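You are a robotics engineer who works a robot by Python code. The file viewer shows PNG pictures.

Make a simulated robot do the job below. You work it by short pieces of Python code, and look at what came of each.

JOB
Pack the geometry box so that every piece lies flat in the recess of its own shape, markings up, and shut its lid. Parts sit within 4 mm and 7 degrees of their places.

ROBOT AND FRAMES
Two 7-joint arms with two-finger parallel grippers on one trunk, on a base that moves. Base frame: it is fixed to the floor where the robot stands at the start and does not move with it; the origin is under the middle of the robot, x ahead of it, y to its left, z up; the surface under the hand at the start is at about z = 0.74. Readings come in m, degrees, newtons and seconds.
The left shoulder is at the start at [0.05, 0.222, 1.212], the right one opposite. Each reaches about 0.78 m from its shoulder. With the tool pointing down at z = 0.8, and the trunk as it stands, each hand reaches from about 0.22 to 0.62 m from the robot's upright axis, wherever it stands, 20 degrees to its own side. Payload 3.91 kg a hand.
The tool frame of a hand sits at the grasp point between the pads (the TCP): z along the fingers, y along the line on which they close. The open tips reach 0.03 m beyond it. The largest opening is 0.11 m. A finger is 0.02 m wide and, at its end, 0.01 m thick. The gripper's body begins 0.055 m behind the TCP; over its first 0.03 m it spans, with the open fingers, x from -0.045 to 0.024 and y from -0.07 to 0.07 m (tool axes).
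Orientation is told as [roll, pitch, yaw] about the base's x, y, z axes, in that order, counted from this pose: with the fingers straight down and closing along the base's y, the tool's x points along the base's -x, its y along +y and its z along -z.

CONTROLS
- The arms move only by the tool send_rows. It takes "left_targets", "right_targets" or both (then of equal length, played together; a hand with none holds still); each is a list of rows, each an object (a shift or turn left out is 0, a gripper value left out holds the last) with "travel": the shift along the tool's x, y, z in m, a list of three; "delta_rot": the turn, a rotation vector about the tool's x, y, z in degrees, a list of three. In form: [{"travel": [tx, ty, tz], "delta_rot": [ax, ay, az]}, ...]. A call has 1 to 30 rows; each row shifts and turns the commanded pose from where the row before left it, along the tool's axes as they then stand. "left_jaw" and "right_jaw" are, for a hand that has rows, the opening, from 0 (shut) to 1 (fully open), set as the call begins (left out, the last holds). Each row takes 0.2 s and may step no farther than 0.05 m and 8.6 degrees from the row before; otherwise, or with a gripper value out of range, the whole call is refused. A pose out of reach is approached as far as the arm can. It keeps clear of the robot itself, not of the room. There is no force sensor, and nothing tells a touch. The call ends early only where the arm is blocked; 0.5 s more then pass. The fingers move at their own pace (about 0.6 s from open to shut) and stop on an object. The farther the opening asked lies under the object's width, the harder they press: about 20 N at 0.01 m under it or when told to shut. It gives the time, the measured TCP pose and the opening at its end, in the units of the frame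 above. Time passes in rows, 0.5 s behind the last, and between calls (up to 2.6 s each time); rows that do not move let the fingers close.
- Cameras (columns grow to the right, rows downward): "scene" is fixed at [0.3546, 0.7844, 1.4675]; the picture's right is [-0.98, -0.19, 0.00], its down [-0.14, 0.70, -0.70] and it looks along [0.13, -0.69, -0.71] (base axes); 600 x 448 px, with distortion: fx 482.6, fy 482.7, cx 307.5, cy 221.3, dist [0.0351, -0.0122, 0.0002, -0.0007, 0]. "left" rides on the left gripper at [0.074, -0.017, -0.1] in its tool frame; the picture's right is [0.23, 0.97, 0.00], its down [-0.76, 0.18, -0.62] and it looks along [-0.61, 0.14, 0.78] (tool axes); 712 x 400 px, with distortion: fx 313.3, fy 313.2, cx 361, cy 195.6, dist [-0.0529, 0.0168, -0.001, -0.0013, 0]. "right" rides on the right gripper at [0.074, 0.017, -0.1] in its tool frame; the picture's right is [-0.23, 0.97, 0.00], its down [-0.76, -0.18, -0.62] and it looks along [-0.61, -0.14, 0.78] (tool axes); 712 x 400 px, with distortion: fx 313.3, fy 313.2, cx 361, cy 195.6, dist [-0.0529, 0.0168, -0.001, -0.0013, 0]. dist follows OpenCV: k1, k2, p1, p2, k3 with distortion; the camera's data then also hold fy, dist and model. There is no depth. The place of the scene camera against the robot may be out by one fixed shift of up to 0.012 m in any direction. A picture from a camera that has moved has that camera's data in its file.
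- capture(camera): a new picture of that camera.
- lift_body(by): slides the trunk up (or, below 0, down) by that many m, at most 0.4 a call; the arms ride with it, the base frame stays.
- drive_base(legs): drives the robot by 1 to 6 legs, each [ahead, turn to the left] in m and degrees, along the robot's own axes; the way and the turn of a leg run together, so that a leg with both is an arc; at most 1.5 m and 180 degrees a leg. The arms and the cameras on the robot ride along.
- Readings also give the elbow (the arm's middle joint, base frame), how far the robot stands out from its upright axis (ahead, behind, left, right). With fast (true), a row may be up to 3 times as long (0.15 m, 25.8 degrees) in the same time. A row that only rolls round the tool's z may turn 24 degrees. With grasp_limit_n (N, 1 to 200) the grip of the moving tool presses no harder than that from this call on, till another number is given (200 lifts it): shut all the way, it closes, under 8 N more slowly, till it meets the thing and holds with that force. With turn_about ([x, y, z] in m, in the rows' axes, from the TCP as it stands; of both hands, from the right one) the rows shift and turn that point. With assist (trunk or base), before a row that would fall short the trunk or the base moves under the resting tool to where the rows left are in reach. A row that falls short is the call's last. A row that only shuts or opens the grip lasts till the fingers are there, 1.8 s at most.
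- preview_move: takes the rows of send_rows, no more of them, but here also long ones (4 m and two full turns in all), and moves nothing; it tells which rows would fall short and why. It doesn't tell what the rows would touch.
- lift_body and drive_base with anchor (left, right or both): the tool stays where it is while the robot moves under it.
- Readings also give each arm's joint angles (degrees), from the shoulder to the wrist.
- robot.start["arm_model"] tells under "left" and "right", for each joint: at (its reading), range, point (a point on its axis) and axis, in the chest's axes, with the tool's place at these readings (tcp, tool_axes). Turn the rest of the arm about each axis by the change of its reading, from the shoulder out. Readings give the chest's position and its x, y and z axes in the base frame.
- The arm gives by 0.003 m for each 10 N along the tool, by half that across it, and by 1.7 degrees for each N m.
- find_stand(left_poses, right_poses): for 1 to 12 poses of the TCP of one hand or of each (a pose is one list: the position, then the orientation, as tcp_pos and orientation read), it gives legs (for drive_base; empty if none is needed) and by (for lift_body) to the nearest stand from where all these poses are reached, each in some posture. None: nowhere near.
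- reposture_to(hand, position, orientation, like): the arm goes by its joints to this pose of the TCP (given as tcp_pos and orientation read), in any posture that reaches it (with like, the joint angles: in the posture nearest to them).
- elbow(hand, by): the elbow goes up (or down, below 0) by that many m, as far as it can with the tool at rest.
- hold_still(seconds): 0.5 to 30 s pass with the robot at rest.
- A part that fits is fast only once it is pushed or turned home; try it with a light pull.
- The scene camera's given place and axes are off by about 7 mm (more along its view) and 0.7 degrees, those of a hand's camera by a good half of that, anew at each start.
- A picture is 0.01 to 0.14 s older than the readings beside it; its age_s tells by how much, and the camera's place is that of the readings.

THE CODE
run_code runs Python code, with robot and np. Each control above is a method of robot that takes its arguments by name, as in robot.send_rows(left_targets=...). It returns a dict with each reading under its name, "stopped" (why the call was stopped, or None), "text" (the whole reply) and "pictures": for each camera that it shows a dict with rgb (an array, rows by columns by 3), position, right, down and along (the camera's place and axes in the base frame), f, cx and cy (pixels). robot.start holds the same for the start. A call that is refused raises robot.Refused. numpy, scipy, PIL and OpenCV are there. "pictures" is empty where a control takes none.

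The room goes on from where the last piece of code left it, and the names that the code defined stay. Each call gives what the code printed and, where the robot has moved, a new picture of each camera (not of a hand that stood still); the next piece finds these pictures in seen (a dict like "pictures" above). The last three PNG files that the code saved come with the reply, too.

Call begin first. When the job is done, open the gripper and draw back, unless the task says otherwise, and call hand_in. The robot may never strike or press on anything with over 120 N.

Request:
begin()

```text
The code runs in /workdir/runs/start0.
clock: 0.0
left_tcp_pos: [0.3788, 0.3645, 1.0352]
left_orientation: [-0.1, 0.0, 0.1]
left_grip_width: 0.1099
left_joint angles: [-35.1, 112.0, 26.9, 112.5, 103.0, -74.0, 32.2]
left_elbow: [0.1334, 0.495, 1.3005]
right_tcp_pos: [0.4302, 0.0344, 1.0876]
right_orientation: [0.1, 0.0, 0.1]
right_grip_width: 0.11
right_joint angles: [123.2, 0.9, -120.3, 83.5, -50.9, 69.5, -113.9]
right_elbow: [0.3048, -0.2091, 1.3668]
trunk travel left (down, up): [-0.454, 0.028]
robot x, y, heading: [0.0002, -0.0019, 0.1]
stands out: [0.475, 0.293, 0.566, 0.293]
chest position: [0.0003, 0.0, 1.2112]
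chest axes: [[1.0, 0.0, 0.0], [0.0, 1.0, 0.0], [0.0, 0.0, 1.0]]
at 0 s; pictures: scene, right, left
```

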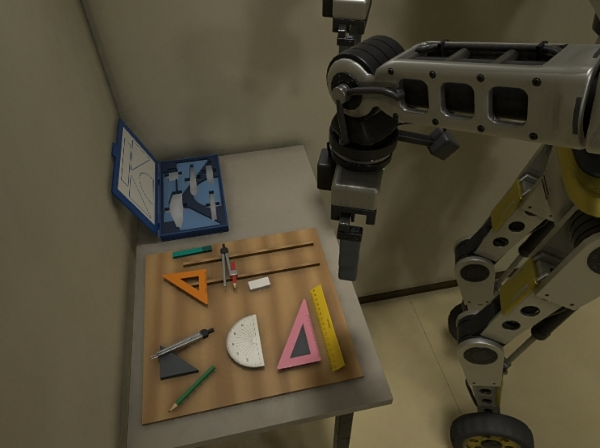

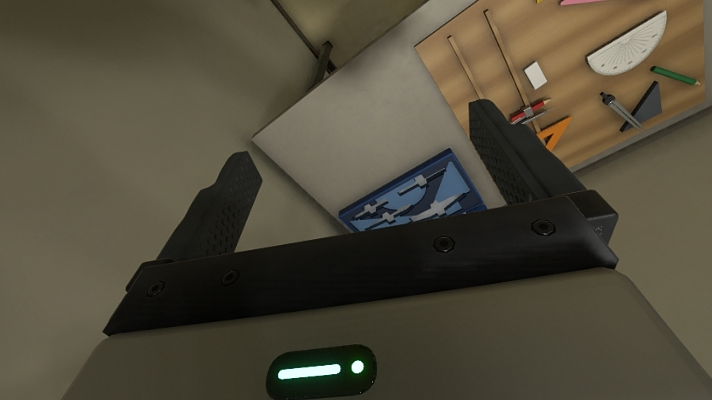

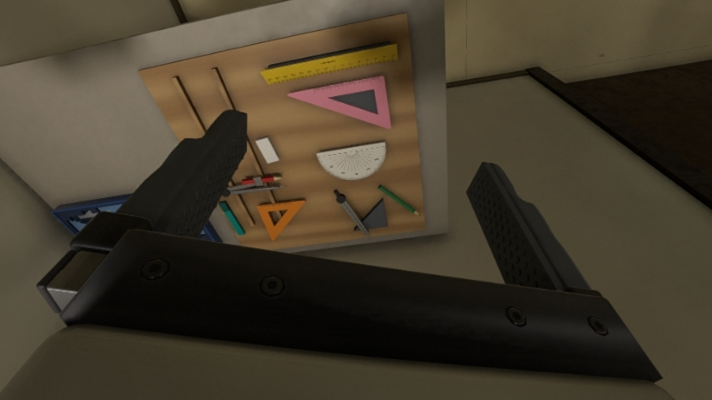

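```python
import cv2, json
from PIL import Image
s=robot.start
print(s.keys())
print(s['text'])
print(s['arm_model'])
for k,p in s['pictures'].items():
    print(k,{a:b for a,b in p.items() if a!='rgb'})
im=s['pictures']['scene']['rgb']
Image.fromarray(im[100:270,90:260]).resize((1020,1020),Image.BICUBIC).save('a.png')
Image.fromarray(im[220:440,120:400]).resize((1260,990),Image.BICUBIC).save('b.png')
```

```text
dict_keys(['stopped', 'text', 'clock', 'left_tcp_pos', 'left_orientation', 'left_grip_width', 'left_joint angles', 'left_elbow', 'right_tcp_pos', 'right_orientation', 'right_grip_width', 'right_joint angles', 'right_elbow', 'trunk travel left (down, up)', 'robot x, y, heading', 'stands out', 'chest position', 'chest axes', 'pictures', 'arm_model'])
clock: 0.0
left_tcp_pos: [0.3788, 0.3645, 1.0352]
left_orientation: [-0.1, 0.0, 0.1]
left_grip_width: 0.1099
left_joint angles: [-35.1, 112.0, 26.9, 112.5, 103.0, -74.0, 32.2]
left_elbow: [0.1334, 0.495, 1.3005]
right_tcp_pos: [0.4302, 0.0344, 1.0876]
right_orientation: [0.1, 0.0, 0.1]
right_grip_width: 0.11
right_joint angles: [123.2, 0.9, -120.3, 83.5, -50.9, 69.5, -113.9]
right_elbow: [0.3048, -0.2091, 1.3668]
trunk travel left (down, up): [-0.454, 0.028]
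robot x, y, heading: [0.0002, -0.0019, 0.1]
stands out: [0.475, 0.293, 0.566, 0.293]
chest position: [0.0003, 0.0, 1.2112]
chest axes: [[1.0, 0.0, 0.0], [0.0, 1.0, 0.0], [0.0, 0.0, 1.0]]
{'left': {'at': [-35.14, 112.01, 26.89, 112.54, 103.05, -74.04, 32.23], 'range': [[-66.0, 170.0], [-23.0, 147.0], [-147.0, 147.0], [2.0, 144.0], [-164.0, 164.0], [-115.0, 115.0], [-172.0, 172.0]], 'point': [[0.05, 0.1578, 0.0], [0.05, 0.2222, 0.0], [0.0693, 0.305, 0.0274], [0.1336, 0.4948, 0.0878], [0.22, 0.4634, 0.0668], [0.3794, 0.3632, 0.013], [0.3794, 0.3632, -0.042]], 'axis': [[0.0, -1.0, 0.0], [0.8177, 0.0, -0.5756], [-0.2157, -0.9271, -0.3064], [-0.1061, 0.3342, -0.9365], [-0.8139, 0.5119, 0.2749], [-0.5326, -0.8464, -0.0006], [-0.0003, -0.0005, 1.0]], 'slides': [False, False, False, False, False, False, False], 'tcp': [0.3795, 0.3633, -0.177], 'tool_axes': [[-1.0, -0.0009, -0.0003], [-0.0009, 1.0, 0.0005], [0.0003, 0.0005, -1.0]]}, 'right': {'at': [123.24, 0.88, -120.33, 83.53, -50.87, 69.46, -113.9], 'range': [[-66.0, 170.0], [-23.0, 147.0], [-147.0, 147.0], [2.0, 144.0], [-164.0, 164.0], [-115.0, 115.0], [-172.0, 172.0]], 'point': [[0.05, -0.1578, 0.0], [0.05, -0.2222, 0.0], [0.1247, -0.2236, 0.0489], [0.3046, -0.2095, 0.1548], [0.3556, -0.1329, 0.1343], [0.4301, 0.0347, 0.0657], [0.4302, 0.0347, 0.0107]], 'axis': [[0.0, -1.0, 0.0], [0.5481, 0.0, -0.8364], [0.8363, -0.0153, 0.5481], [-0.4667, 0.5049, 0.7262], [0.3803, 0.8558, -0.3506], [-0.9139, 0.4059, -0.0005], [0.0006, 0.0, -1.0]], 'slides': [False, False, False, False, False, False, False], 'tcp': [0.4302, 0.0347, -0.1243], 'tool_axes': [[-1.0, 0.0007, -0.0006], [0.0007, 1.0, 0.0], [0.0006, 0.0, -1.0]]}}
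scene {'position': array([0.3546, 0.7844, 1.4675]), 'right': array([-0.9816, -0.1907,  0.    ]), 'down': array([-0.1353,  0.6966, -0.7046]), 'along': array([ 0.1344, -0.6917, -0.7096]), 'f': 482.6, 'cx': 307.5, 'cy': 221.3, 'fy': 482.7, 'dist': array([ 0.0351, -0.0122,  0.0002, -0.0007,  0.    ]), 'model': 'radial', 'age_s': 0.102}
right {'position': array([0.3566, 0.051 , 1.1879]), 'right': array([ 2.270e-01,  9.739e-01, -4.000e-04]), 'down': array([ 0.762 , -0.1774,  0.6227]), 'along': array([ 0.6064, -0.1417, -0.7824]), 'f': 313.3, 'cx': 361.0, 'cy': 195.6, 'fy': 313.2, 'dist': array([-0.0529,  0.0168, -0.001 , -0.0013,  0.    ]), 'model': 'radial', 'age_s': 0.046}
left {'position': array([0.3049, 0.3463, 1.1338]), 'right': array([-2.285e-01,  9.735e-01,  4.000e-04]), 'down': array([0.761 , 0.1784, 0.6236]), 'along': array([ 0.6071,  0.1429, -0.7817]), 'f': 313.3, 'cx': 361.0, 'cy': 195.6, 'fy': 313.2, 'dist': array([-0.0529,  0.0168, -0.001 , -0.0013,  0.    ]), 'model': 'radial', 'age_s': 0.038}
at 0 s; pictures: a.png, b.png
```

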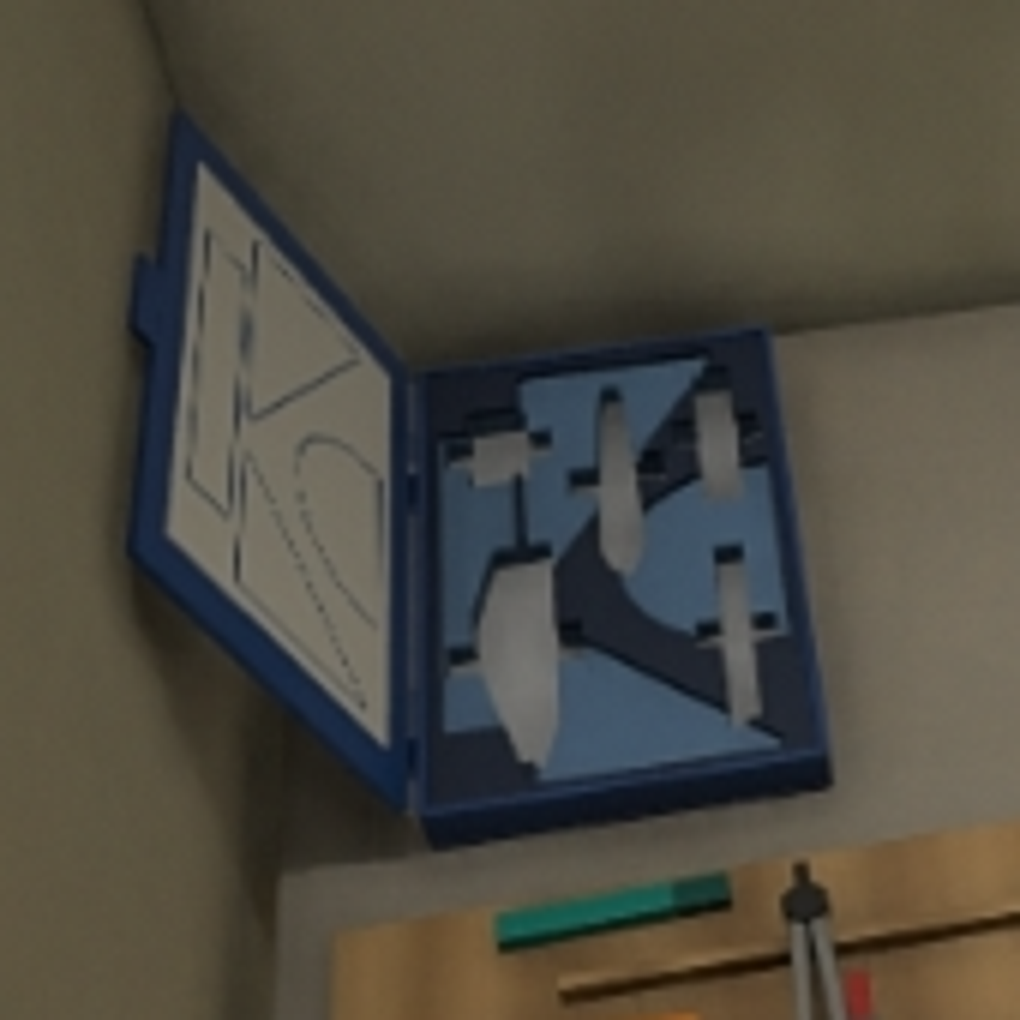

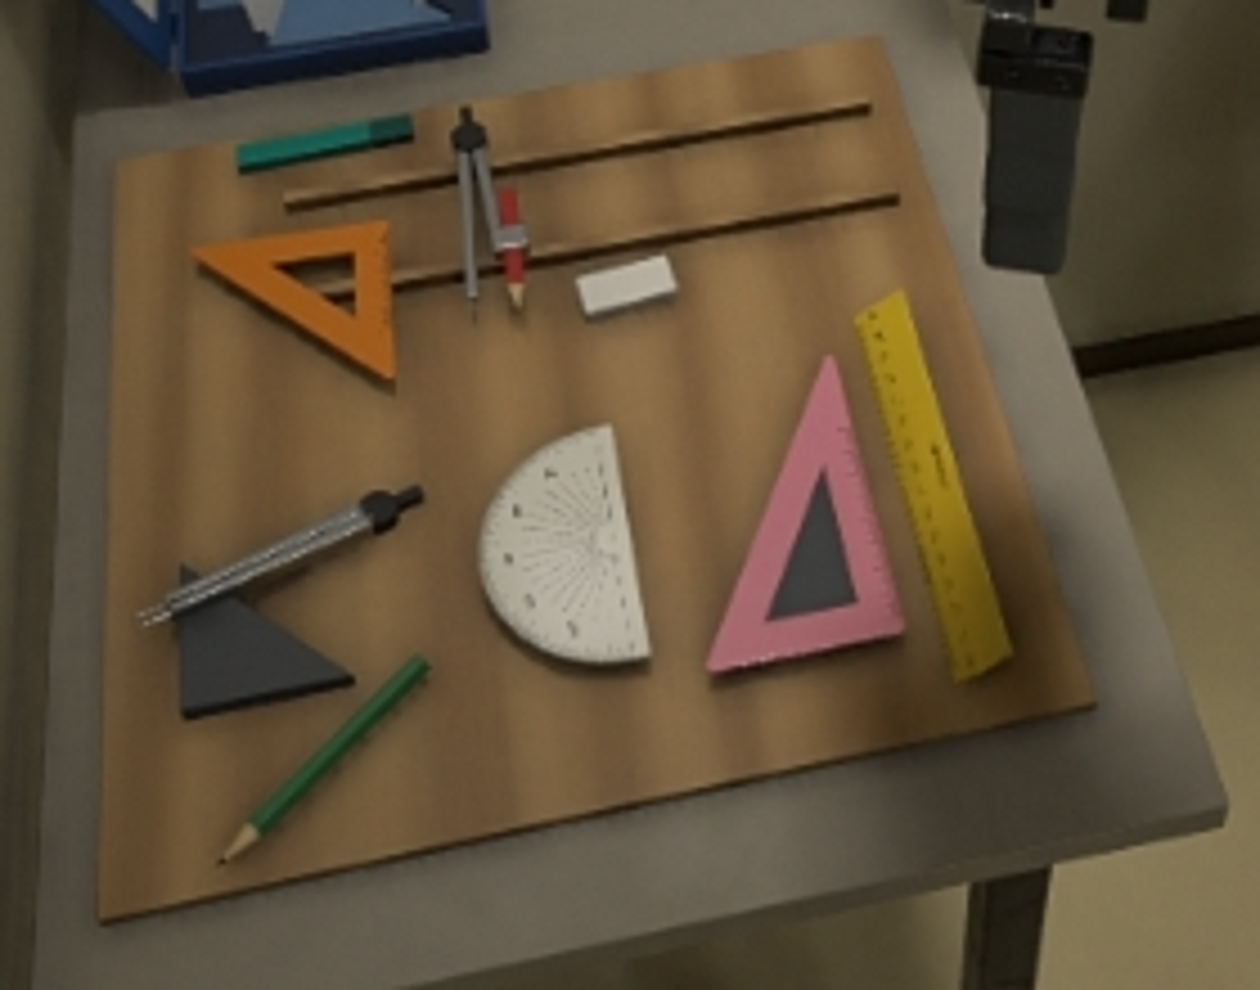

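```python
from scipy.spatial.transform import Rotation as Rot, Slerp
from scipy.optimize import least_squares
np.set_printoptions(precision=4,suppress=True,linewidth=150)
R0=np.diag([-1.,1,-1])
def RM(o): return Rot.from_euler('xyz',o,degrees=True).as_matrix()@R0
def ORI(R): return Rot.from_matrix(R@R0.T).as_euler('xyz',degrees=True)
def Kof(p): return np.array([[p['f'],0,p['cx']],[0,p.get('fy',p['f']),p['cy']],[0,0,1.]])
def Rc(p):
    M=np.array([p['right'],p['down'],p['along']],float).T
    U,_,V=np.linalg.svd(M); return U@V
def ray(p,uv):
    uv=np.array(uv,float).reshape(-1,1,2)
    n=cv2.undistortPointsIter(uv,Kof(p),np.array(p['dist'],float),None,None,(3,50,1e-9)).reshape(-1,2)
    d=np.c_[n,np.ones(len(n))]@Rc(p).T
    return d/np.linalg.norm(d,axis=1,keepdims=True)
def onz(p,uv,z):
    d=ray(p,uv); c=np.array(p['position'])
    return c+d*((z-c[2])/d[:,2])[:,None]
def proj(p,P):
    P=np.array(P,float).reshape(-1,3)
    Q=(P-p['position'])@Rc(p)
    x=Q[:,0]/Q[:,2];y=Q[:,1]/Q[:,2]
    k1,k2,p1,p2,k3=p['dist'];r2=x*x+y*y
    f=1+k1*r2+k2*r2*r2+k3*r2**3
    xd=x*f+2*p1*x*y+p2*(r2+2*x*x); yd=y*f+p1*(r2+2*y*y)+2*p2*x*y
    return np.c_[xd*p['f']+p['cx'],yd*p.get('fy',p['f'])+p['cy']]
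def tri(obs):
    A=np.zeros((3,3));b=np.zeros(3)
    for p,uv in obs:
        d=ray(p,uv)[0];M=np.eye(3)-np.outer(d,d);A+=M;b+=M@p['position']
    X=np.linalg.solve(A,b)
    return X,[np.round(proj(p,X)[0]-uv,1) for p,uv in obs]
S=s['pictures']
print(tri([(S['scene'],(314.5,228.3)),(S['left'],(139,69)),(S['right'],(414,46))]))
print(tri([(S['scene'],(363.5,376.5)),(S['left'],(407,13))]))
print(tri([(S['scene'],(142.5,424)),(S['left'],(425,232)),(S['right'],(705,82))]))
print(onz(S['scene'],[(145.5,255.5),(314.5,228.3),(363.5,376.5),(142.5,424),(392.5,399),(303,145),(136,245)],0.745))
print(onz(S['scene'],[(159,162),(218,155),(228,225),(160,235)],0.765))
def ortho(p,z,x0,x1,y0,y1,res=0.0005,gain=1):
    # picture: up = +x, left = +y
    xs=np.arange(x1,x0,-res);ys=np.arange(y1,y0,-res)
    X,Y=np.meshgrid(xs,ys,indexing='ij')
    uv=proj(p,np.c_[X.ravel(),Y.ravel(),np.full(X.size,z)]).reshape(len(xs),len(ys),2).astype(np.float32)
    o=cv2.remap(p['rgb'],uv[...,0],uv[...,1],cv2.INTER_CUBIC)
    return np.clip(o.astype(float)*gain,0,255).astype(np.uint8)
def grid(o,x0,x1,y0,y1,res,step=0.05,lines=False):
    o=o.copy()
    for x in np.arange(np.ceil(x0/step)*step,x1,step):
        r=int(round((x1-x)/res)); cv2.line(o,(0,r),(o.shape[1] if lines else 12,r),(255,255,0),1); cv2.putText(o,'%.3f'%x,(14,r+4),0,0.4,(255,255,0),1)
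    for y in np.arange(np.ceil(y0/step)*step,y1,step):
        c=int(round((y1-y)/res)); cv2.line(o,(c,0),(c,o.shape[0] if lines else 12),(255,255,0),1); cv2.putText(o,'%.3f'%y,(c-18,24),0,0.4,(255,255,0),1)
    return o
def save(a,n): Image.fromarray(a).save(n)
save(grid(ortho(S['scene'],0.745,0.25,0.9,-0.3,0.6,0.0007,1.4),0.25,0.9,-0.3,0.6,0.0007),'a.png')
```

```text
(array([0.4742, 0.0994, 0.7415]), [array([-0.6,  1.7]), array([-5.8, -3.8]), array([2.2, 2.2])])
(array([0.3414, 0.4078, 0.7514]), [array([-2.5, -1. ]), array([ 1.8, -3.9])])
(array([0.6447, 0.5386, 0.7352]), [array([5.8, 1.7]), array([ -1.4, -11. ]), array([ 7.5, 16.2])])
[[ 0.7855  0.2336  0.745 ]
 [ 0.4732  0.0975  0.745 ]
 [ 0.3372  0.4054  0.745 ]
 [ 0.6503  0.5412  0.745 ]
 [ 0.2895  0.4334  0.745 ]
 [ 0.5537 -0.1816  0.745 ]
 [ 0.8157  0.2112  0.745 ]]
[[ 0.8637 -0.0253  0.765 ]
 [ 0.738  -0.0772  0.765 ]
 [ 0.6443  0.1409  0.765 ]
 [ 0.7681  0.1932  0.765 ]]
at 0 s; pictures: a.png
```

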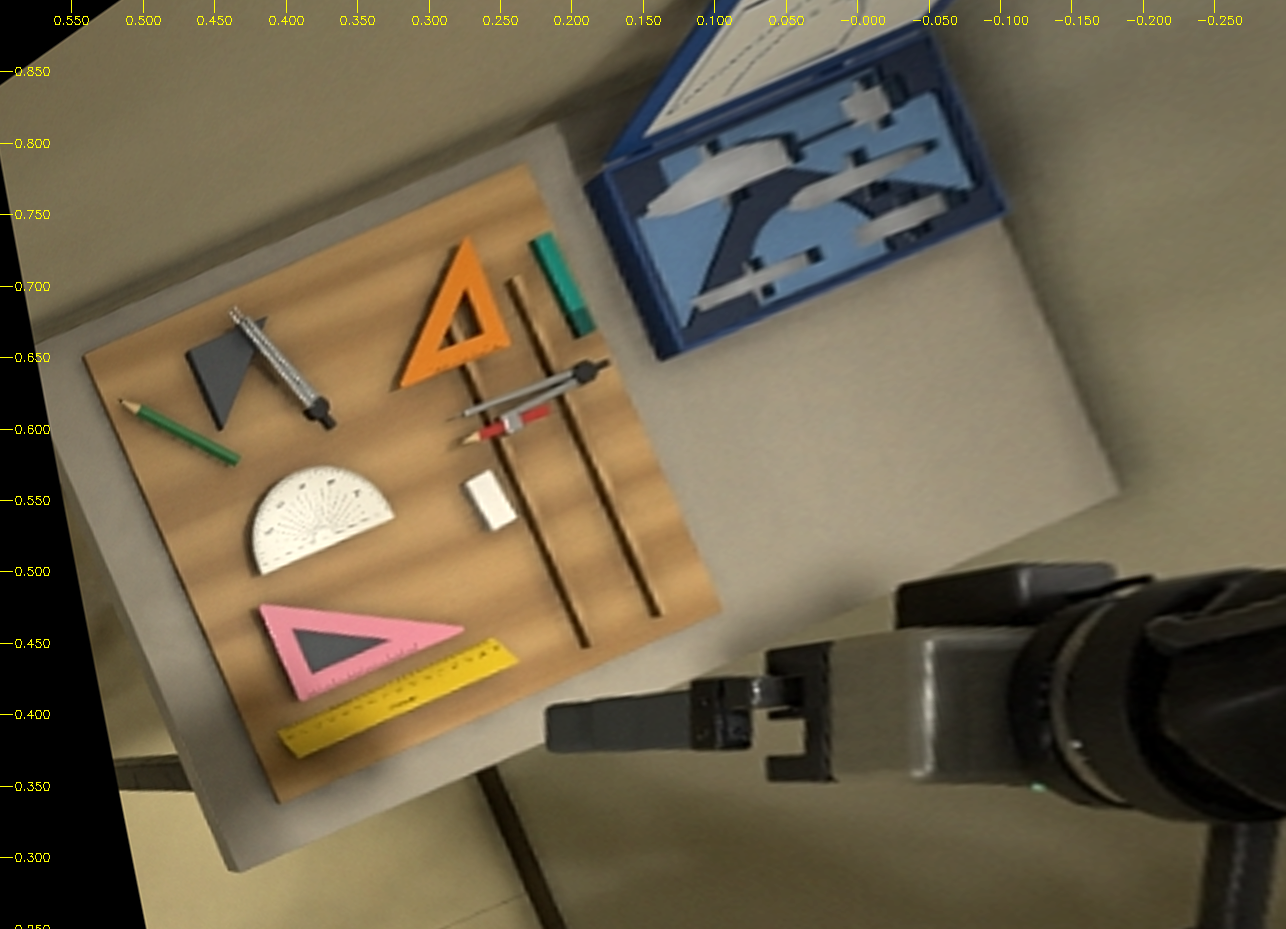

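```python
import time
ST={k:v for k,v in s.items() if k not in('pictures','arm_model')}
def upd(r):
    for k,v in r.items():
        if k not in('pictures',): ST[k]=v
    if r.get('stopped'): print('STOPPED:',r['stopped'])
    return r
def pose(h): return np.array(ST[h+'_tcp_pos'],float),RM(ST[h+'_orientation'])
def mkrows(p0,Ra,p1,Rb,step=0.04,astep=8.0,nmin=1):
    rv=Rot.from_matrix(Ra.T@Rb).as_rotvec()
    n=int(max(nmin,np.ceil(np.linalg.norm(p1-p0)/step),np.ceil(np.degrees(np.linalg.norm(rv))/astep)))
    rows=[];R=Ra.copy();dR=Rot.from_rotvec(rv/n).as_matrix()
    for i in range(n):
        rows.append({'travel':[float(x) for x in R.T@((p1-p0)/n)],'delta_rot':[float(x) for x in np.degrees(rv/n)]});R=R@dR
    return rows
def show(h): print(h,np.array(ST[h+'_tcp_pos']),ST[h+'_orientation'],'w',ST[h+'_grip_width'],'j',ST[h+'_joint angles'],'elb',ST[h+'_elbow'],'t',ST['clock'])
def go(h,p=None,o=None,step=0.04,astep=8.0,jaw=None,nmin=1,quiet=False,**kw):
    p0,Ra=pose(h)
    p1=p0 if p is None else np.array(p,float)
    Rb=Ra if o is None else (RM(o) if np.ndim(o)==1 else np.array(o))
    rows=mkrows(p0,Ra,p1,Rb,step,astep,nmin)
    for i in range(0,len(rows),30):
        a={h+'_targets':rows[i:i+30]}
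        if jaw is not None: a[h+'_jaw']=jaw
        r=upd(robot.send_rows(**a,**kw))
        if r.get('stopped'): break
    if not quiet: show(h)
    return r
def prev(h,p,o):
    p0,Ra=pose(h);Rb=RM(o) if np.ndim(o)==1 else o
    rows=mkrows(p0,Ra,np.array(p,float),Rb)
    r=robot.preview_move(**{h+'_targets':rows[:30]});return r['text']
PICS={}
def cap(h,name):
    r=upd(robot.capture(camera=h));p=r['pictures'][h]
    if h!='scene': p['tcp']=pose(h); 
    p['base']=ST['robot x, y, heading'];p['cam']=h
    PICS[name]=p;return p
TH=np.radians(23.3);RT=Rot.from_euler('z',TH).as_matrix()
print(onz(S['scene'],[(360,301),(450,286)],0)@RT)
print(prev('left',[0.46,0.33,0.92],[0,0,23]))
r=go('left',[0.46,0.33,0.92],[0,0,23])
print(r['text'])
p=cap('left','l1')
Image.fromarray(p['rgb']).resize((1424,800),Image.BICUBIC).save('a.png')
```

```text
[[ 0.2247 -0.3989  0.    ]
 [-0.1265 -0.3931  0.    ]]
every row is in reach
left [0.461  0.3278 0.9213] [0.1, -0.1, 22.9] w 0.1099 j [-66.1, 134.0, 32.9, 91.8, 109.3, -51.8, 53.5] elb [0.2528, 0.4289, 1.2859] t 1.3
clock: 1.3
left_tcp_pos: [0.461, 0.3278, 0.9213]
left_orientation: [0.1, -0.1, 22.9]
left_grip_width: 0.1099
left_joint angles: [-66.1, 134.0, 32.9, 91.8, 109.3, -51.8, 53.5]
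left_elbow: [0.2528, 0.4289, 1.2859]
right_tcp_pos: [0.43, 0.0345, 1.0877]
right_orientation: [0.1, -0.1, 0.1]
right_grip_width: 0.11
right_joint angles: [123.3, 0.9, -120.3, 83.5, -50.9, 69.5, -113.9]
right_elbow: [0.3065, -0.2106, 1.3674]
left joints allow a turn about the tool's z of: [220.0, -130.0]
trunk travel left (down, up): [-0.454, 0.028]
robot x, y, heading: [0.0002, -0.0019, 0.1]
stands out: [0.511, 0.293, 0.502, 0.293]
chest position: [0.0001, 0.0001, 1.2112]
chest axes: [[1.0, 0.0001, 0.0002], [-0.0001, 1.0, -0.0001], [-0.0002, 0.0001, 1.0]]
at 1 s; pictures: scene, left, a.png
```

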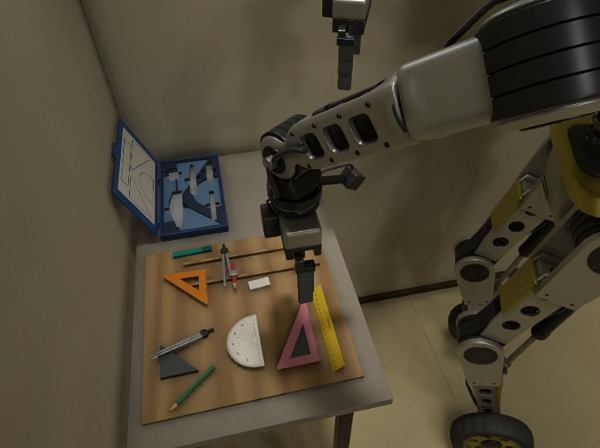

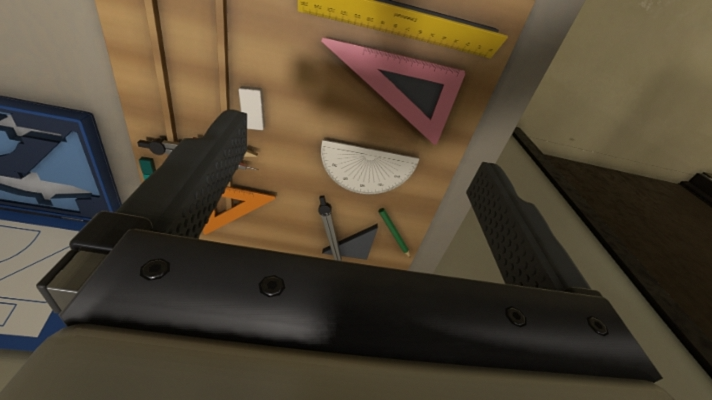

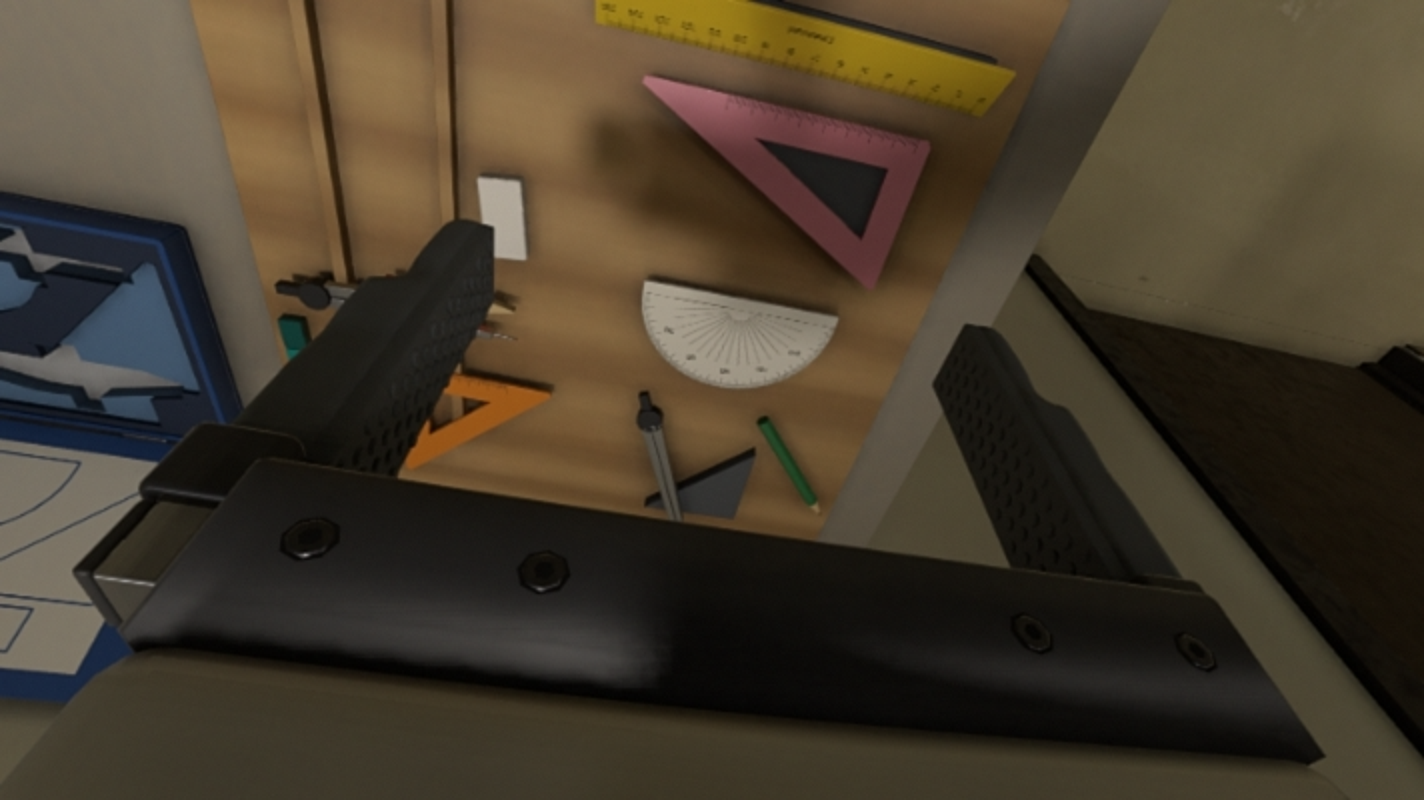

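```python
p=PICS['l1']
print('back wall floor',onz(p,[(516,135),(560,195),(690,355)],0)@RT)
print('table left edge',onz(p,[(580,8),(500,140),(436,268)],0.74)@RT)
sc=S['scene']
# robot leg points from the scene camera for assumed y
for name,uv in [('knee L',(478,355)),('knee L front',(457,352)),('knee R',(473,272)),('knee R front',(455,270)),('wheel L hub',(478,447)),('hip',(560,165))]:
    d=ray(sc,uv)[0]
    print(name,[np.round(sc['position']+d*(y-sc['position'][1])/d[1],3) for y in (0.22,0.15,-0.1,-0.18)])
AM=s['arm_model']
def fk(h,q):
    m=AM[h];T=np.eye(4);pts=[]
    for i in range(7):
        pt=np.array(m['point'][i]);ax=np.array(m['axis'][i]);ax=ax/np.linalg.norm(ax)
        pts.append(T[:3,:3]@pt+T[:3,3])
        R=Rot.from_rotvec(ax*np.radians(q[i]-m['at'][i])).as_matrix()
        A=np.eye(4);A[:3,:3]=R;A[:3,3]=pt-R@pt;T=T@A
    Rt=np.array(m['tool_axes']).T
    return T[:3,:3]@np.array(m['tcp'])+T[:3,3],T[:3,:3]@Rt,np.array(pts)
P,R,pts=fk('left',ST['left_joint angles']);print(P+ST['chest position'],ORI(R));print(pts)
for h in('left','right'):
    P,R,pts=fk(h,[0,0,0,2,0,0,0]);print(P,ORI(R));print(pts)
```

```text
back wall floor [[0.8764 0.7735 0.    ]
 [1.0899 1.1083 0.    ]
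 [2.2578 3.0862 0.    ]]
table left edge [[0.475  0.2798 0.74  ]
 [0.5976 0.2735 0.74  ]
 [0.8039 0.2842 0.74  ]]
knee L [array([0.108, 0.22 , 0.568]), array([0.077, 0.15 , 0.456]), array([-0.032, -0.1  ,  0.058]), array([-0.067, -0.18 , -0.07 ])]
knee L front [array([0.149, 0.22 , 0.566]), array([0.124, 0.15 , 0.454]), array([ 0.033, -0.1  ,  0.054]), array([ 0.004, -0.18 , -0.073])]
knee R [array([0.177, 0.22 , 0.821]), array([0.155, 0.15 , 0.741]), array([ 0.076, -0.1  ,  0.455]), array([ 0.051, -0.18 ,  0.363])]
knee R front [array([0.206, 0.22 , 0.819]), array([0.188, 0.15 , 0.739]), array([ 0.122, -0.1  ,  0.452]), array([ 0.102, -0.18 ,  0.36 ])]
wheel L hub [array([0.003, 0.22 , 0.127]), array([-0.041,  0.15 , -0.039]), array([-0.197, -0.1  , -0.633]), array([-0.247, -0.18 , -0.823])]
hip [array([0.122, 0.22 , 1.061]), array([0.093, 0.15 , 1.01 ]), array([-0.01, -0.1 ,  0.83]), array([-0.043, -0.18 ,  0.772])]
[0.4616 0.3283 0.9201] [ 0.0527 -0.1299 22.8395]
[[ 0.05    0.1578  0.    ]
 [ 0.05    0.2222  0.    ]
 [ 0.1068  0.2864  0.0251]
 [ 0.253   0.4288  0.0716]
 [ 0.3285  0.4061  0.0199]
 [ 0.4611  0.3278 -0.1011]
 [ 0.4612  0.3279 -0.1561]]
[ 0.0667  0.2222 -0.7761] [-0.0066 -1.9888  0.0032]
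[[ 0.05    0.1578  0.    ]
 [ 0.05    0.2222  0.    ]
 [ 0.05    0.2222 -0.0893]
 [ 0.0699  0.2222 -0.2977]
 [ 0.0532  0.2222 -0.3905]
 [ 0.0601  0.2222 -0.5862]
 [ 0.062   0.2222 -0.6411]]
[ 0.0664 -0.2221 -0.7759] [ 0.0053 -1.9957  0.0054]
[[ 0.05   -0.1578  0.    ]
 [ 0.05   -0.2222  0.    ]
 [ 0.05   -0.2222 -0.0893]
 [ 0.0699 -0.2223 -0.2976]
 [ 0.0532 -0.2223 -0.3903]
 [ 0.0599 -0.2222 -0.5861]
 [ 0.0618 -0.2222 -0.641 ]]
at 1 s; pictures: none, as the robot has not moved
```

```python
qa=np.array(ST['right_joint angles']);qb=np.array([-35,8,0,80,0,-30,-90.])
for t in np.linspace(0,1,11):
    P,R,pts=fk('right',qa+(qb-qa)*t);c=np.array([0,0,1.2112])
    print(round(t,1),'tcp',P+c,'elb',pts[3]+c,'wr',pts[5]+c,'cam',P+R@[0.074,0.017,-0.1]+c)
for j7 in(-90,0,90):
  for j6 in(-30,30):
    P,R,pts=fk('right',[-35,8,0,80,0,j6,j7]);print(j6,j7,P+c,ORI(R),'cam',P+R@[0.074,0.017,-0.1]+c)
```

```text
0.0 tcp [0.4305 0.0346 1.0876] elb [ 0.3044 -0.2096  1.3663] wr [0.4301 0.0346 1.2776] cam [0.3563 0.0517 1.1874]
0.1 tcp [0.3702 0.1258 1.0594] elb [ 0.3361 -0.2116  1.2947] wr [0.4217 0.056  1.2285] cam [0.3278 0.1032 1.1754]
0.2 tcp [0.3312 0.1931 1.0777] elb [ 0.3481 -0.2144  1.2176] wr [0.4163 0.0646 1.1888] cam [0.3211 0.134  1.188 ]
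0.3 tcp [0.336  0.2281 1.1144] elb [ 0.3396 -0.2181  1.1401] wr [0.4169 0.0599 1.15  ] cam [0.3472 0.1391 1.2023]
0.4 tcp [0.3854 0.2261 1.1335] elb [ 0.3112 -0.2227  1.0673] wr [0.421  0.0418 1.1037] cam [0.4004 0.1163 1.1926]
0.5 tcp [0.4576 0.1875 1.1053] elb [ 0.2647 -0.228   1.0043] wr [0.4212 0.0111 1.0447] cam [0.46   0.0671 1.1408]
0.6 tcp [0.5167 0.1173 1.019 ] elb [ 0.203  -0.2342  0.9555] wr [ 0.4072 -0.0309  0.9729] cam [ 0.4968 -0.004   1.0445]
0.7 tcp [0.5266 0.024  0.887 ] elb [ 0.13   -0.241   0.9245] wr [ 0.3696 -0.0827  0.8944] cam [ 0.4846 -0.09    0.9187]
0.8 tcp [ 0.4642 -0.082   0.7408] elb [ 0.0509 -0.2483  0.9141] wr [ 0.3024 -0.1421  0.8203] cam [ 0.4093 -0.1827  0.792 ]
0.9 tcp [ 0.3277 -0.1899  0.6198] elb [-0.0287 -0.2559  0.9255] wr [ 0.2059 -0.2065  0.7646] cam [ 0.2745 -0.2738  0.6966]
1.0 tcp [ 0.137  -0.2904  0.5586] elb [-0.1027 -0.2637  0.9584] wr [ 0.0871 -0.2734  0.7411] cam [ 0.1003 -0.3565  0.6588]
-30 -90 [ 0.137  -0.2904  0.5586] [-14.7315   6.5452  94.6128] cam [ 0.1003 -0.3565  0.6588]
30 -90 [ 0.2703 -0.2644  0.6914] [-74.7319   6.5527  94.6092] cam [ 0.1755 -0.3446  0.7097]
-30 0 [ 0.1369 -0.2903  0.5585] [ -6.7656 -14.6333   6.3295] cam [ 0.0381 -0.2724  0.634 ]
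30 0 [ 0.2703 -0.2643  0.6913] [-23.5669 -73.416   27.2969] cam [ 0.1537 -0.2619  0.6446]
-30 90 [ 0.1369 -0.2902  0.5586] [ 14.7315  -6.5452 -85.3872] cam [ 0.1212 -0.2062  0.6505]
30 90 [ 0.2703 -0.2642  0.6914] [ 74.7319  -6.5527 -85.3908] cam [ 0.1723 -0.1935  0.7254]
at 1 s; pictures: none, as the robot has not moved
```

```python
def simpath(h,qs):
    for qa,qb in zip(qs[:-1],qs[1:]):
        qa=np.array(qa,float);qb=np.array(qb,float)
        for t in np.linspace(0,1,6):
            P,R,pts=fk(h,qa+(qb-qa)*t)
            print(round(t,1),'tcp',P+c,'elb',pts[3]+c,'wr',pts[5]+c,'cam',P+R@[0.074,0.017,-0.1]+c)
        print(ORI(R))
qs=[ST['right_joint angles'],[40,5,-40,110,-15,0,-50],[-45,8,0,135,0,-50,0],[-40,8,0,80,0,-30,0]]
simpath('right',qs)
```

```text
0.0 tcp [0.4305 0.0346 1.0876] elb [ 0.3044 -0.2096  1.3663] wr [0.4301 0.0346 1.2776] cam [0.3563 0.0517 1.1874]
0.2 tcp [0.3239 0.149  1.0764] elb [ 0.3369 -0.2118  1.2918] wr [0.3902 0.066  1.234 ] cam [0.2947 0.1235 1.1959]
0.4 tcp [0.2551 0.2142 1.15  ] elb [ 0.3482 -0.2154  1.2117] wr [0.3604 0.0728 1.2209] cam [0.2778 0.1495 1.2552]
0.6 tcp [0.2635 0.2189 1.2517] elb [ 0.3374 -0.2207  1.1315] wr [0.352  0.0539 1.2192] cam [0.3228 0.1242 1.3091]
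0.8 tcp [0.3414 0.1659 1.3174] elb [ 0.3051 -0.2274  1.0568] wr [0.3617 0.0112 1.2091] cam [0.4038 0.0573 1.309 ]
1.0 tcp [0.4445 0.0692 1.3084] elb [ 0.253  -0.2354  0.9931] wr [ 0.3748 -0.0508  1.1786] cam [ 0.4728 -0.0333  1.2416]
[-134.0335   10.5321  139.8623]
0.0 tcp [0.4445 0.0692 1.3084] elb [ 0.253  -0.2354  0.9931] wr [ 0.3748 -0.0508  1.1786] cam [ 0.4728 -0.0333  1.2416]
0.2 tcp [0.4878 0.0071 1.2151] elb [ 0.1817 -0.2408  0.9443] wr [ 0.3572 -0.0886  1.1156] cam [ 0.4742 -0.0817  1.1274]
0.4 tcp [ 0.4939 -0.0579  1.101 ] elb [ 0.0992 -0.2463  0.918 ] wr [ 0.3229 -0.1278  1.0566] cam [ 0.4334 -0.1274  1.0157]
0.6 tcp [ 0.4557 -0.1224  0.9848] elb [ 0.0123 -0.252   0.9169] wr [ 0.2724 -0.1667  1.0085] cam [ 0.3553 -0.1683  0.9249]
0.8 tcp [ 0.3756 -0.1838  0.8865] elb [-0.0713 -0.2578  0.9411] wr [ 0.21   -0.2038  0.9774] cam [ 0.2529 -0.2032  0.8677]
1.0 tcp [ 0.2645 -0.2396  0.8219] elb [-0.1443 -0.2637  0.9887] wr [ 0.1424 -0.2373  0.9674] cam [ 0.1424 -0.2318  0.8497]
[ -7.3295 -39.4844  10.3537]
0.0 tcp [ 0.2645 -0.2396  0.8219] elb [-0.1443 -0.2637  0.9887] wr [ 0.1424 -0.2373  0.9674] cam [ 0.1424 -0.2318  0.8497]
0.2 tcp [ 0.2452 -0.249   0.7573] elb [-0.1403 -0.2637  0.9854] wr [ 0.1388 -0.2436  0.9146] cam [ 0.1266 -0.2394  0.7975]
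0.4 tcp [ 0.2162 -0.2592  0.6967] elb [-0.1364 -0.2637  0.9821] wr [ 0.1267 -0.2506  0.8641] cam [ 0.1026 -0.2475  0.7488]
0.6 tcp [ 0.1783 -0.2696  0.6416] elb [-0.1323 -0.2637  0.9789] wr [ 0.1067 -0.2581  0.8172] cam [ 0.0708 -0.2559  0.705 ]
0.8 tcp [ 0.1324 -0.2801  0.5935] elb [-0.1283 -0.2637  0.9757] wr [ 0.0795 -0.2658  0.7754] cam [ 0.0322 -0.2643  0.6675]
1.0 tcp [ 0.0797 -0.2903  0.5535] elb [-0.1241 -0.2637  0.9727] wr [ 0.046  -0.2734  0.7397] cam [-0.0121 -0.2724  0.6372]
[-6.2072 -9.6632  6.2118]
at 1 s; pictures: none, as the robot has not moved
```

```python
qs=[ST['right_joint angles'],[90,3,-90,60,-50,40,-80],[45,5,-30,80,-20,0,-40],[0,8,0,120,0,-20,0],[-45,8,0,135,0,-50,0]]
simpath('right',qs)
```

```text
0.0 tcp [0.4305 0.0346 1.0876] elb [ 0.3044 -0.2096  1.3663] wr [0.4301 0.0346 1.2776] cam [0.3563 0.0517 1.1874]
0.2 tcp [0.438  0.084  1.0867] elb [ 0.32   -0.2108  1.3375] wr [0.444  0.0414 1.2718] cam [0.3705 0.0881 1.1925]
0.4 tcp [0.4506 0.1253 1.0931] elb [ 0.3322 -0.2122  1.3072] wr [0.4607 0.0426 1.2638] cam [0.3916 0.1165 1.2036]
0.6 tcp [0.4705 0.156  1.1034] elb [ 0.341  -0.2139  1.2758] wr [0.4799 0.0381 1.2521] cam [0.4214 0.134  1.2168]
0.8 tcp [0.4989 0.1738 1.1132] elb [ 0.3464 -0.2157  1.2437] wr [0.5008 0.028  1.235 ] cam [0.46   0.1382 1.2272]
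1.0 tcp [0.5353 0.1776 1.1177] elb [ 0.3482 -0.2178  1.2112] wr [0.5218 0.0128 1.2113] cam [0.5059 0.128  1.2293]
[ 43.4471  47.2943 -42.4672]
0.0 tcp [0.5353 0.1776 1.1177] elb [ 0.3482 -0.2178  1.2112] wr [0.5218 0.0128 1.2113] cam [0.5059 0.128  1.2293]
0.2 tcp [0.5214 0.2018 1.1614] elb [ 0.3452 -0.2204  1.1687] wr [0.5099 0.0152 1.1952] cam [0.5176 0.117  1.2539]
0.4 tcp [0.5333 0.1906 1.2067] elb [ 0.336  -0.2237  1.1268] wr [0.5036 0.0044 1.1834] cam [0.5451 0.0796 1.264 ]
0.6 tcp [0.5659 0.1466 1.2366] elb [ 0.3208 -0.2279  1.0864] wr [ 0.5024 -0.0199  1.1705] cam [0.5783 0.0223 1.25  ]
0.8 tcp [0.6079 0.0755 1.2398] elb [ 0.2996 -0.2328  1.0482] wr [ 0.5033 -0.0568  1.1524] cam [ 0.6055 -0.0464  1.21  ]
1.0 tcp [ 0.6454 -0.0145  1.2125] elb [ 0.2725 -0.2382  1.0132] wr [ 0.5018 -0.1048  1.127 ] cam [ 0.6166 -0.1189  1.149 ]
[-116.7955   -2.572   123.4686]
0.0 tcp [ 0.6454 -0.0145  1.2125] elb [ 0.2725 -0.2382  1.0132] wr [ 0.5018 -0.1048  1.127 ] cam [ 0.6166 -0.1189  1.149 ]
0.2 tcp [ 0.6322 -0.0587  1.1833] elb [ 0.2393 -0.2432  0.9817] wr [ 0.4758 -0.1299  1.1024] cam [ 0.5926 -0.1447  1.1009]
0.4 tcp [ 0.6135 -0.1061  1.1527] elb [ 0.2015 -0.2483  0.9557] wr [ 0.4458 -0.1585  1.0806] cam [ 0.5609 -0.1702  1.0585]
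0.6 tcp [ 0.588  -0.1541  1.1228] elb [ 0.16   -0.2534  0.9358] wr [ 0.4112 -0.1887  1.0624] cam [ 0.5224 -0.1946  1.0237]
0.8 tcp [ 0.5554 -0.2     1.0959] elb [ 0.1158 -0.2585  0.9226] wr [ 0.3722 -0.2186  1.0491] cam [ 0.4784 -0.2172  0.9982]
1.0 tcp [ 0.5165 -0.2414  1.0745] elb [ 0.0699 -0.2637  0.9165] wr [ 0.3294 -0.2461  1.0419] cam [ 0.4309 -0.2372  0.9827]
[-140.9869  -77.2193  141.6857]
0.0 tcp [ 0.5165 -0.2414  1.0745] elb [ 0.0699 -0.2637  0.9165] wr [ 0.3294 -0.2461  1.0419] cam [ 0.4309 -0.2372  0.9827]
0.2 tcp [ 0.4845 -0.2409  1.0075] elb [ 0.0236 -0.2637  0.917 ] wr [ 0.2946 -0.2442  1.0145] cam [ 0.3817 -0.236   0.9355]
0.4 tcp [ 0.4418 -0.2405  0.9471] elb [-0.0221 -0.2637  0.9248] wr [ 0.2575 -0.2424  0.9933] cam [ 0.3264 -0.2349  0.898 ]
0.6 tcp [ 0.3898 -0.2401  0.895 ] elb [-0.066  -0.2637  0.9396] wr [ 0.2191 -0.2406  0.9784] cam [ 0.2667 -0.2338  0.8709]
0.8 tcp [ 0.3301 -0.2398  0.8528] elb [-0.1071 -0.2637  0.9611] wr [ 0.1804 -0.2389  0.9698] cam [ 0.2047 -0.2328  0.8547]
1.0 tcp [ 0.2645 -0.2396  0.8219] elb [-0.1443 -0.2637  0.9887] wr [ 0.1424 -0.2373  0.9674] cam [ 0.1424 -0.2318  0.8497]
[ -7.3295 -39.4844  10.3537]
at 1 s; pictures: none, as the robot has not moved
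```

```python
go('left',[0.36,0.45,1.03],[0,0,23])
r=upd(robot.drive_base(legs=[[0,28]]));print(r['text'])
def chest():
    return np.array(ST['chest position']),np.array(ST['chest axes']).T
def goq(h,q):
    P,R,_=fk(h,q);c,C=chest()
    r=upd(robot.reposture_to(hand=h,position=[float(x) for x in C@P+c],orientation=[float(x) for x in ORI(C@R)],like=[float(x) for x in q]));show(h);return r
print(chest())
r=goq('right',qs[1])
```

```text
left [0.3595 0.4506 1.0269] [-0.3, -0.3, 22.8] w 0.1099 j [-12.2, 98.9, 6.8, 106.0, 96.8, -81.9, 39.8] elb [0.0793, 0.5151, 1.2548] t 2.8
clock: 4.9
left_tcp_pos: [0.106, 0.5687, 1.0265]
left_orientation: [0.1, -0.2, 51.4]
left_grip_width: 0.1099
left_joint angles: [-12.7, 99.2, 6.9, 105.9, 96.9, -81.8, 40.4]
left_elbow: [-0.1724, 0.4941, 1.2569]
right_tcp_pos: [0.3629, 0.2337, 1.0881]
right_orientation: [0.0, 0.0, 28.0]
right_grip_width: 0.11
right_joint angles: [123.3, 1.0, -120.2, 83.5, -50.8, 69.7, -114.0]
right_elbow: [0.3684, -0.0425, 1.366]
trunk travel left (down, up): [-0.452, 0.03]
robot x, y, heading: [0.0011, 0.003, 28.1]
stands out: [0.475, 0.293, 0.577, 0.293]
chest position: [-0.001, 0.0001, 1.2099]
chest axes: [[0.883, 0.4694, 0.0001], [-0.4694, 0.883, -0.0002], [-0.0002, 0.0001, 1.0]]
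(array([-0.001 ,  0.0001,  1.2099]), array([[ 0.883 , -0.4694, -0.0002],
       [ 0.4694,  0.883 ,  0.0001],
       [ 0.0001, -0.0002,  1.    ]]))
right [0.3882 0.408  1.114 ] [43.0, 47.1, -14.7] w 0.11 j [90.9, 2.9, -90.8, 60.1, -49.1, 40.0, -79.8] elb [0.4075, -0.0277, 1.2101] t 6.7
at 7 s; pictures: scene, right, left
```

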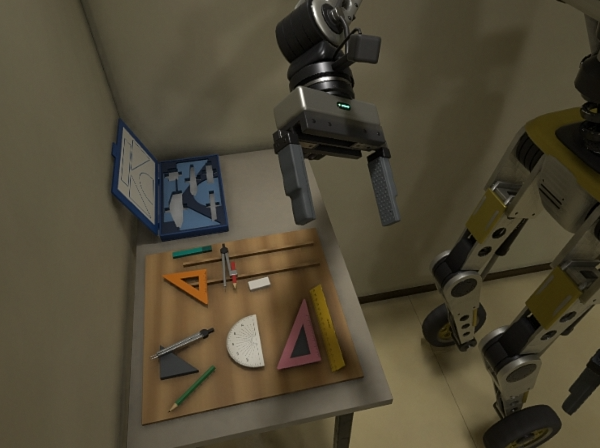

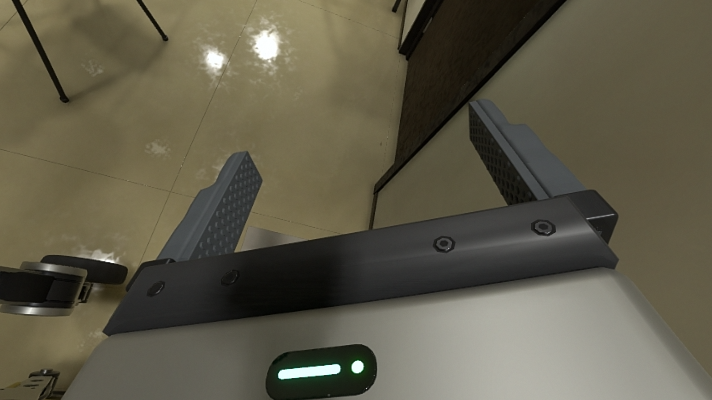

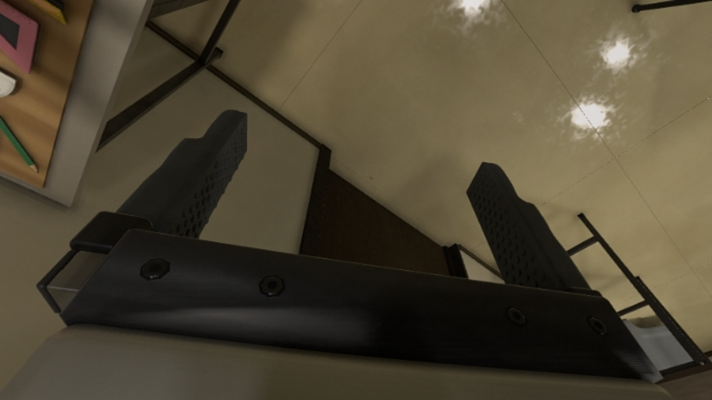

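```python
for q in qs[2:]:
    r=goq('right',q)
    if r.get('stopped'):break
print(ST['stands out'])
```

```text
Traceback (most recent call last):
  File "code9", line 3, in <module>
    r=goq('right',q)
  File "code8", line 8, in goq
    r=upd(robot.reposture_to(hand=h,position=[float(x) for x in C@P+c],orientation=[float(x) for x in ORI(C@R)],like=[float(x) for x in q]));show(h);return r
          ~~~~~~~~~~~~~~~~~~^^^^^^^^^^^^^^^^^^^^^^^^^^^^^^^^^^^^^^^^^^^^^^^^^^^^^^^^^^^^^^^^^^^^^^^^^^^^^^^^^^^^^^^^^^^^^^^^^^^^^^^^^^^^^^^
Refused: it found no way there; nothing moved
at 7 s; pictures: scene
```

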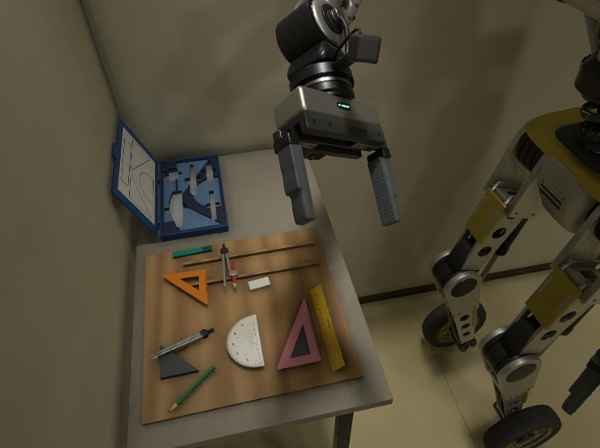

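```python
for q in [[68,4,-60,70,-35,35,-65],[45,5,-30,80,-20,30,-45],[20,7,-12,100,-8,25,-25],[0,8,0,120,0,20,-10]]:
    try: r=goq('right',q)
    except robot.Refused as e: print(q,e);break
    if r.get('stopped'):break
```

```text
right [0.3566 0.392  1.214 ] [-133.1, 73.2, 167.4] w 0.11 j [81.1, 8.7, -83.1, 69.8, 8.2, 32.0, -92.3] elb [0.4197, -0.0537, 1.1694] t 8.5
right [0.4904 0.2808 1.2619] [-135.8, 14.2, 166.4] w 0.11 j [73.8, 24.5, -80.8, 80.2, 67.0, 44.8, -98.6] elb [0.4351, -0.1378, 1.1365] t 10.3
STOPPED: stopped (right hand): the arm was blocked; the commanded pose is now the measured one
right [0.5547 0.2075 1.2239] [-130.3, -21.3, 155.2] w 0.11 j [90.7, 32.4, -110.1, 97.1, -55.3, -70.7, 72.4] elb [0.4419, -0.1764, 1.2057] t 14.2
at 14 s; pictures: scene, right
```

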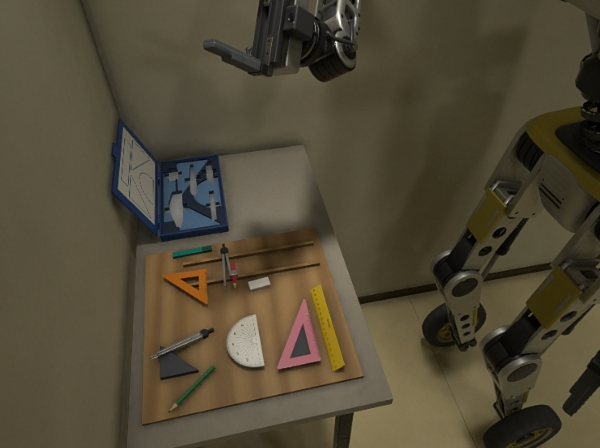

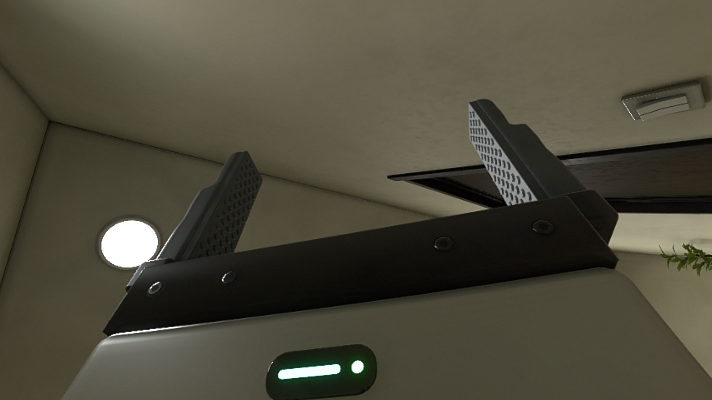

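```python
print(np.array(ST['right_elbow'])@RT, ST['robot x, y, heading'])
r=upd(robot.drive_base(legs=[[0,27]]));print(r['text'])
print(np.array(ST['right_elbow'])@RT)
```

```text
[ 0.3361 -0.3368  1.2057] [0.0011, 0.003, 28.1]
clock: 16.0
left_tcp_pos: [-0.1606, 0.5536, 1.028]
left_orientation: [0.1, -0.2, 78.2]
left_grip_width: 0.1099
left_joint angles: [-12.9, 99.8, 7.0, 105.8, 97.5, -81.5, 40.3]
left_elbow: [-0.3771, 0.3656, 1.258]
right_tcp_pos: [0.4024, 0.436, 1.2234]
right_orientation: [-130.2, -21.2, -178.1]
right_grip_width: 0.11
right_joint angles: [90.6, 32.5, -109.9, 96.9, -55.3, -70.5, 72.3]
right_elbow: [0.4802, 0.0438, 1.207]
trunk travel left (down, up): [-0.451, 0.031]
robot x, y, heading: [0.0001, 0.0027, 55.0]
stands out: [0.638, 0.293, 0.576, 0.435]
chest position: [0.0013, 0.0002, 1.2096]
chest axes: [[0.5757, 0.8177, -0.0001], [-0.8177, 0.5757, 0.0003], [0.0003, -0.0001, 1.0]]
[ 0.4584 -0.1497  1.207 ]
at 16 s; pictures: scene, right, left
```

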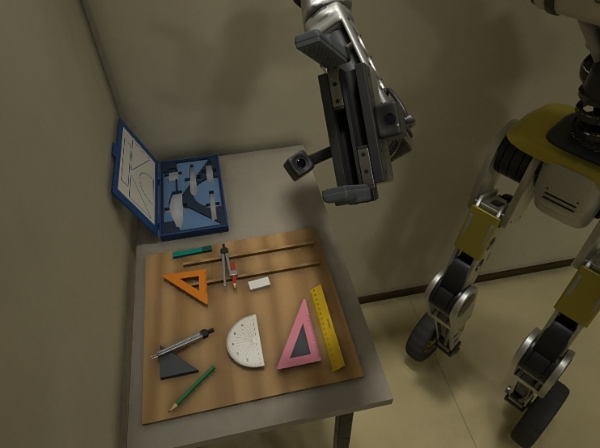

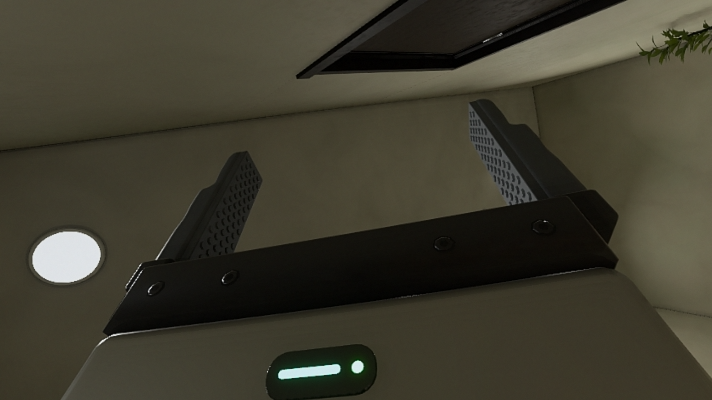

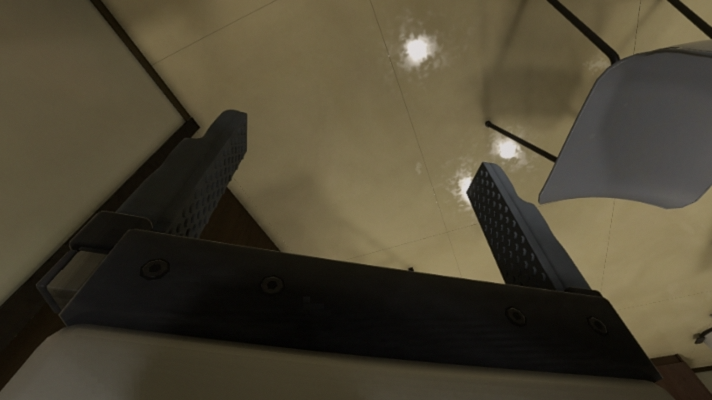

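```python
r=upd(robot.elbow(hand='right',by=-0.25));print(r['text'])
```

```text
clock: 18.3
left_tcp_pos: [-0.1613, 0.5539, 1.0267]
left_orientation: [0.1, -0.2, 78.2]
left_grip_width: 0.1099
left_joint angles: [-12.7, 100.0, 6.7, 105.8, 97.6, -81.4, 40.3]
left_elbow: [-0.3771, 0.3656, 1.258]
right_tcp_pos: [0.4003, 0.437, 1.2216]
right_orientation: [-129.9, -21.1, -178.2]
right_grip_width: 0.11
right_joint angles: [32.0, 6.4, -23.9, 96.9, -98.6, -8.6, 51.1]
right_elbow: [0.3292, 0.0383, 0.968]
trunk travel left (down, up): [-0.451, 0.031]
robot x, y, heading: [0.0001, 0.0028, 55.0]
stands out: [0.638, 0.293, 0.577, 0.306]
chest position: [-0.0007, -0.001, 1.2087]
chest axes: [[0.5753, 0.8179, 0.0001], [-0.8179, 0.5753, -0.0003], [-0.0003, 0.0001, 1.0]]
at 18 s; pictures: scene
```

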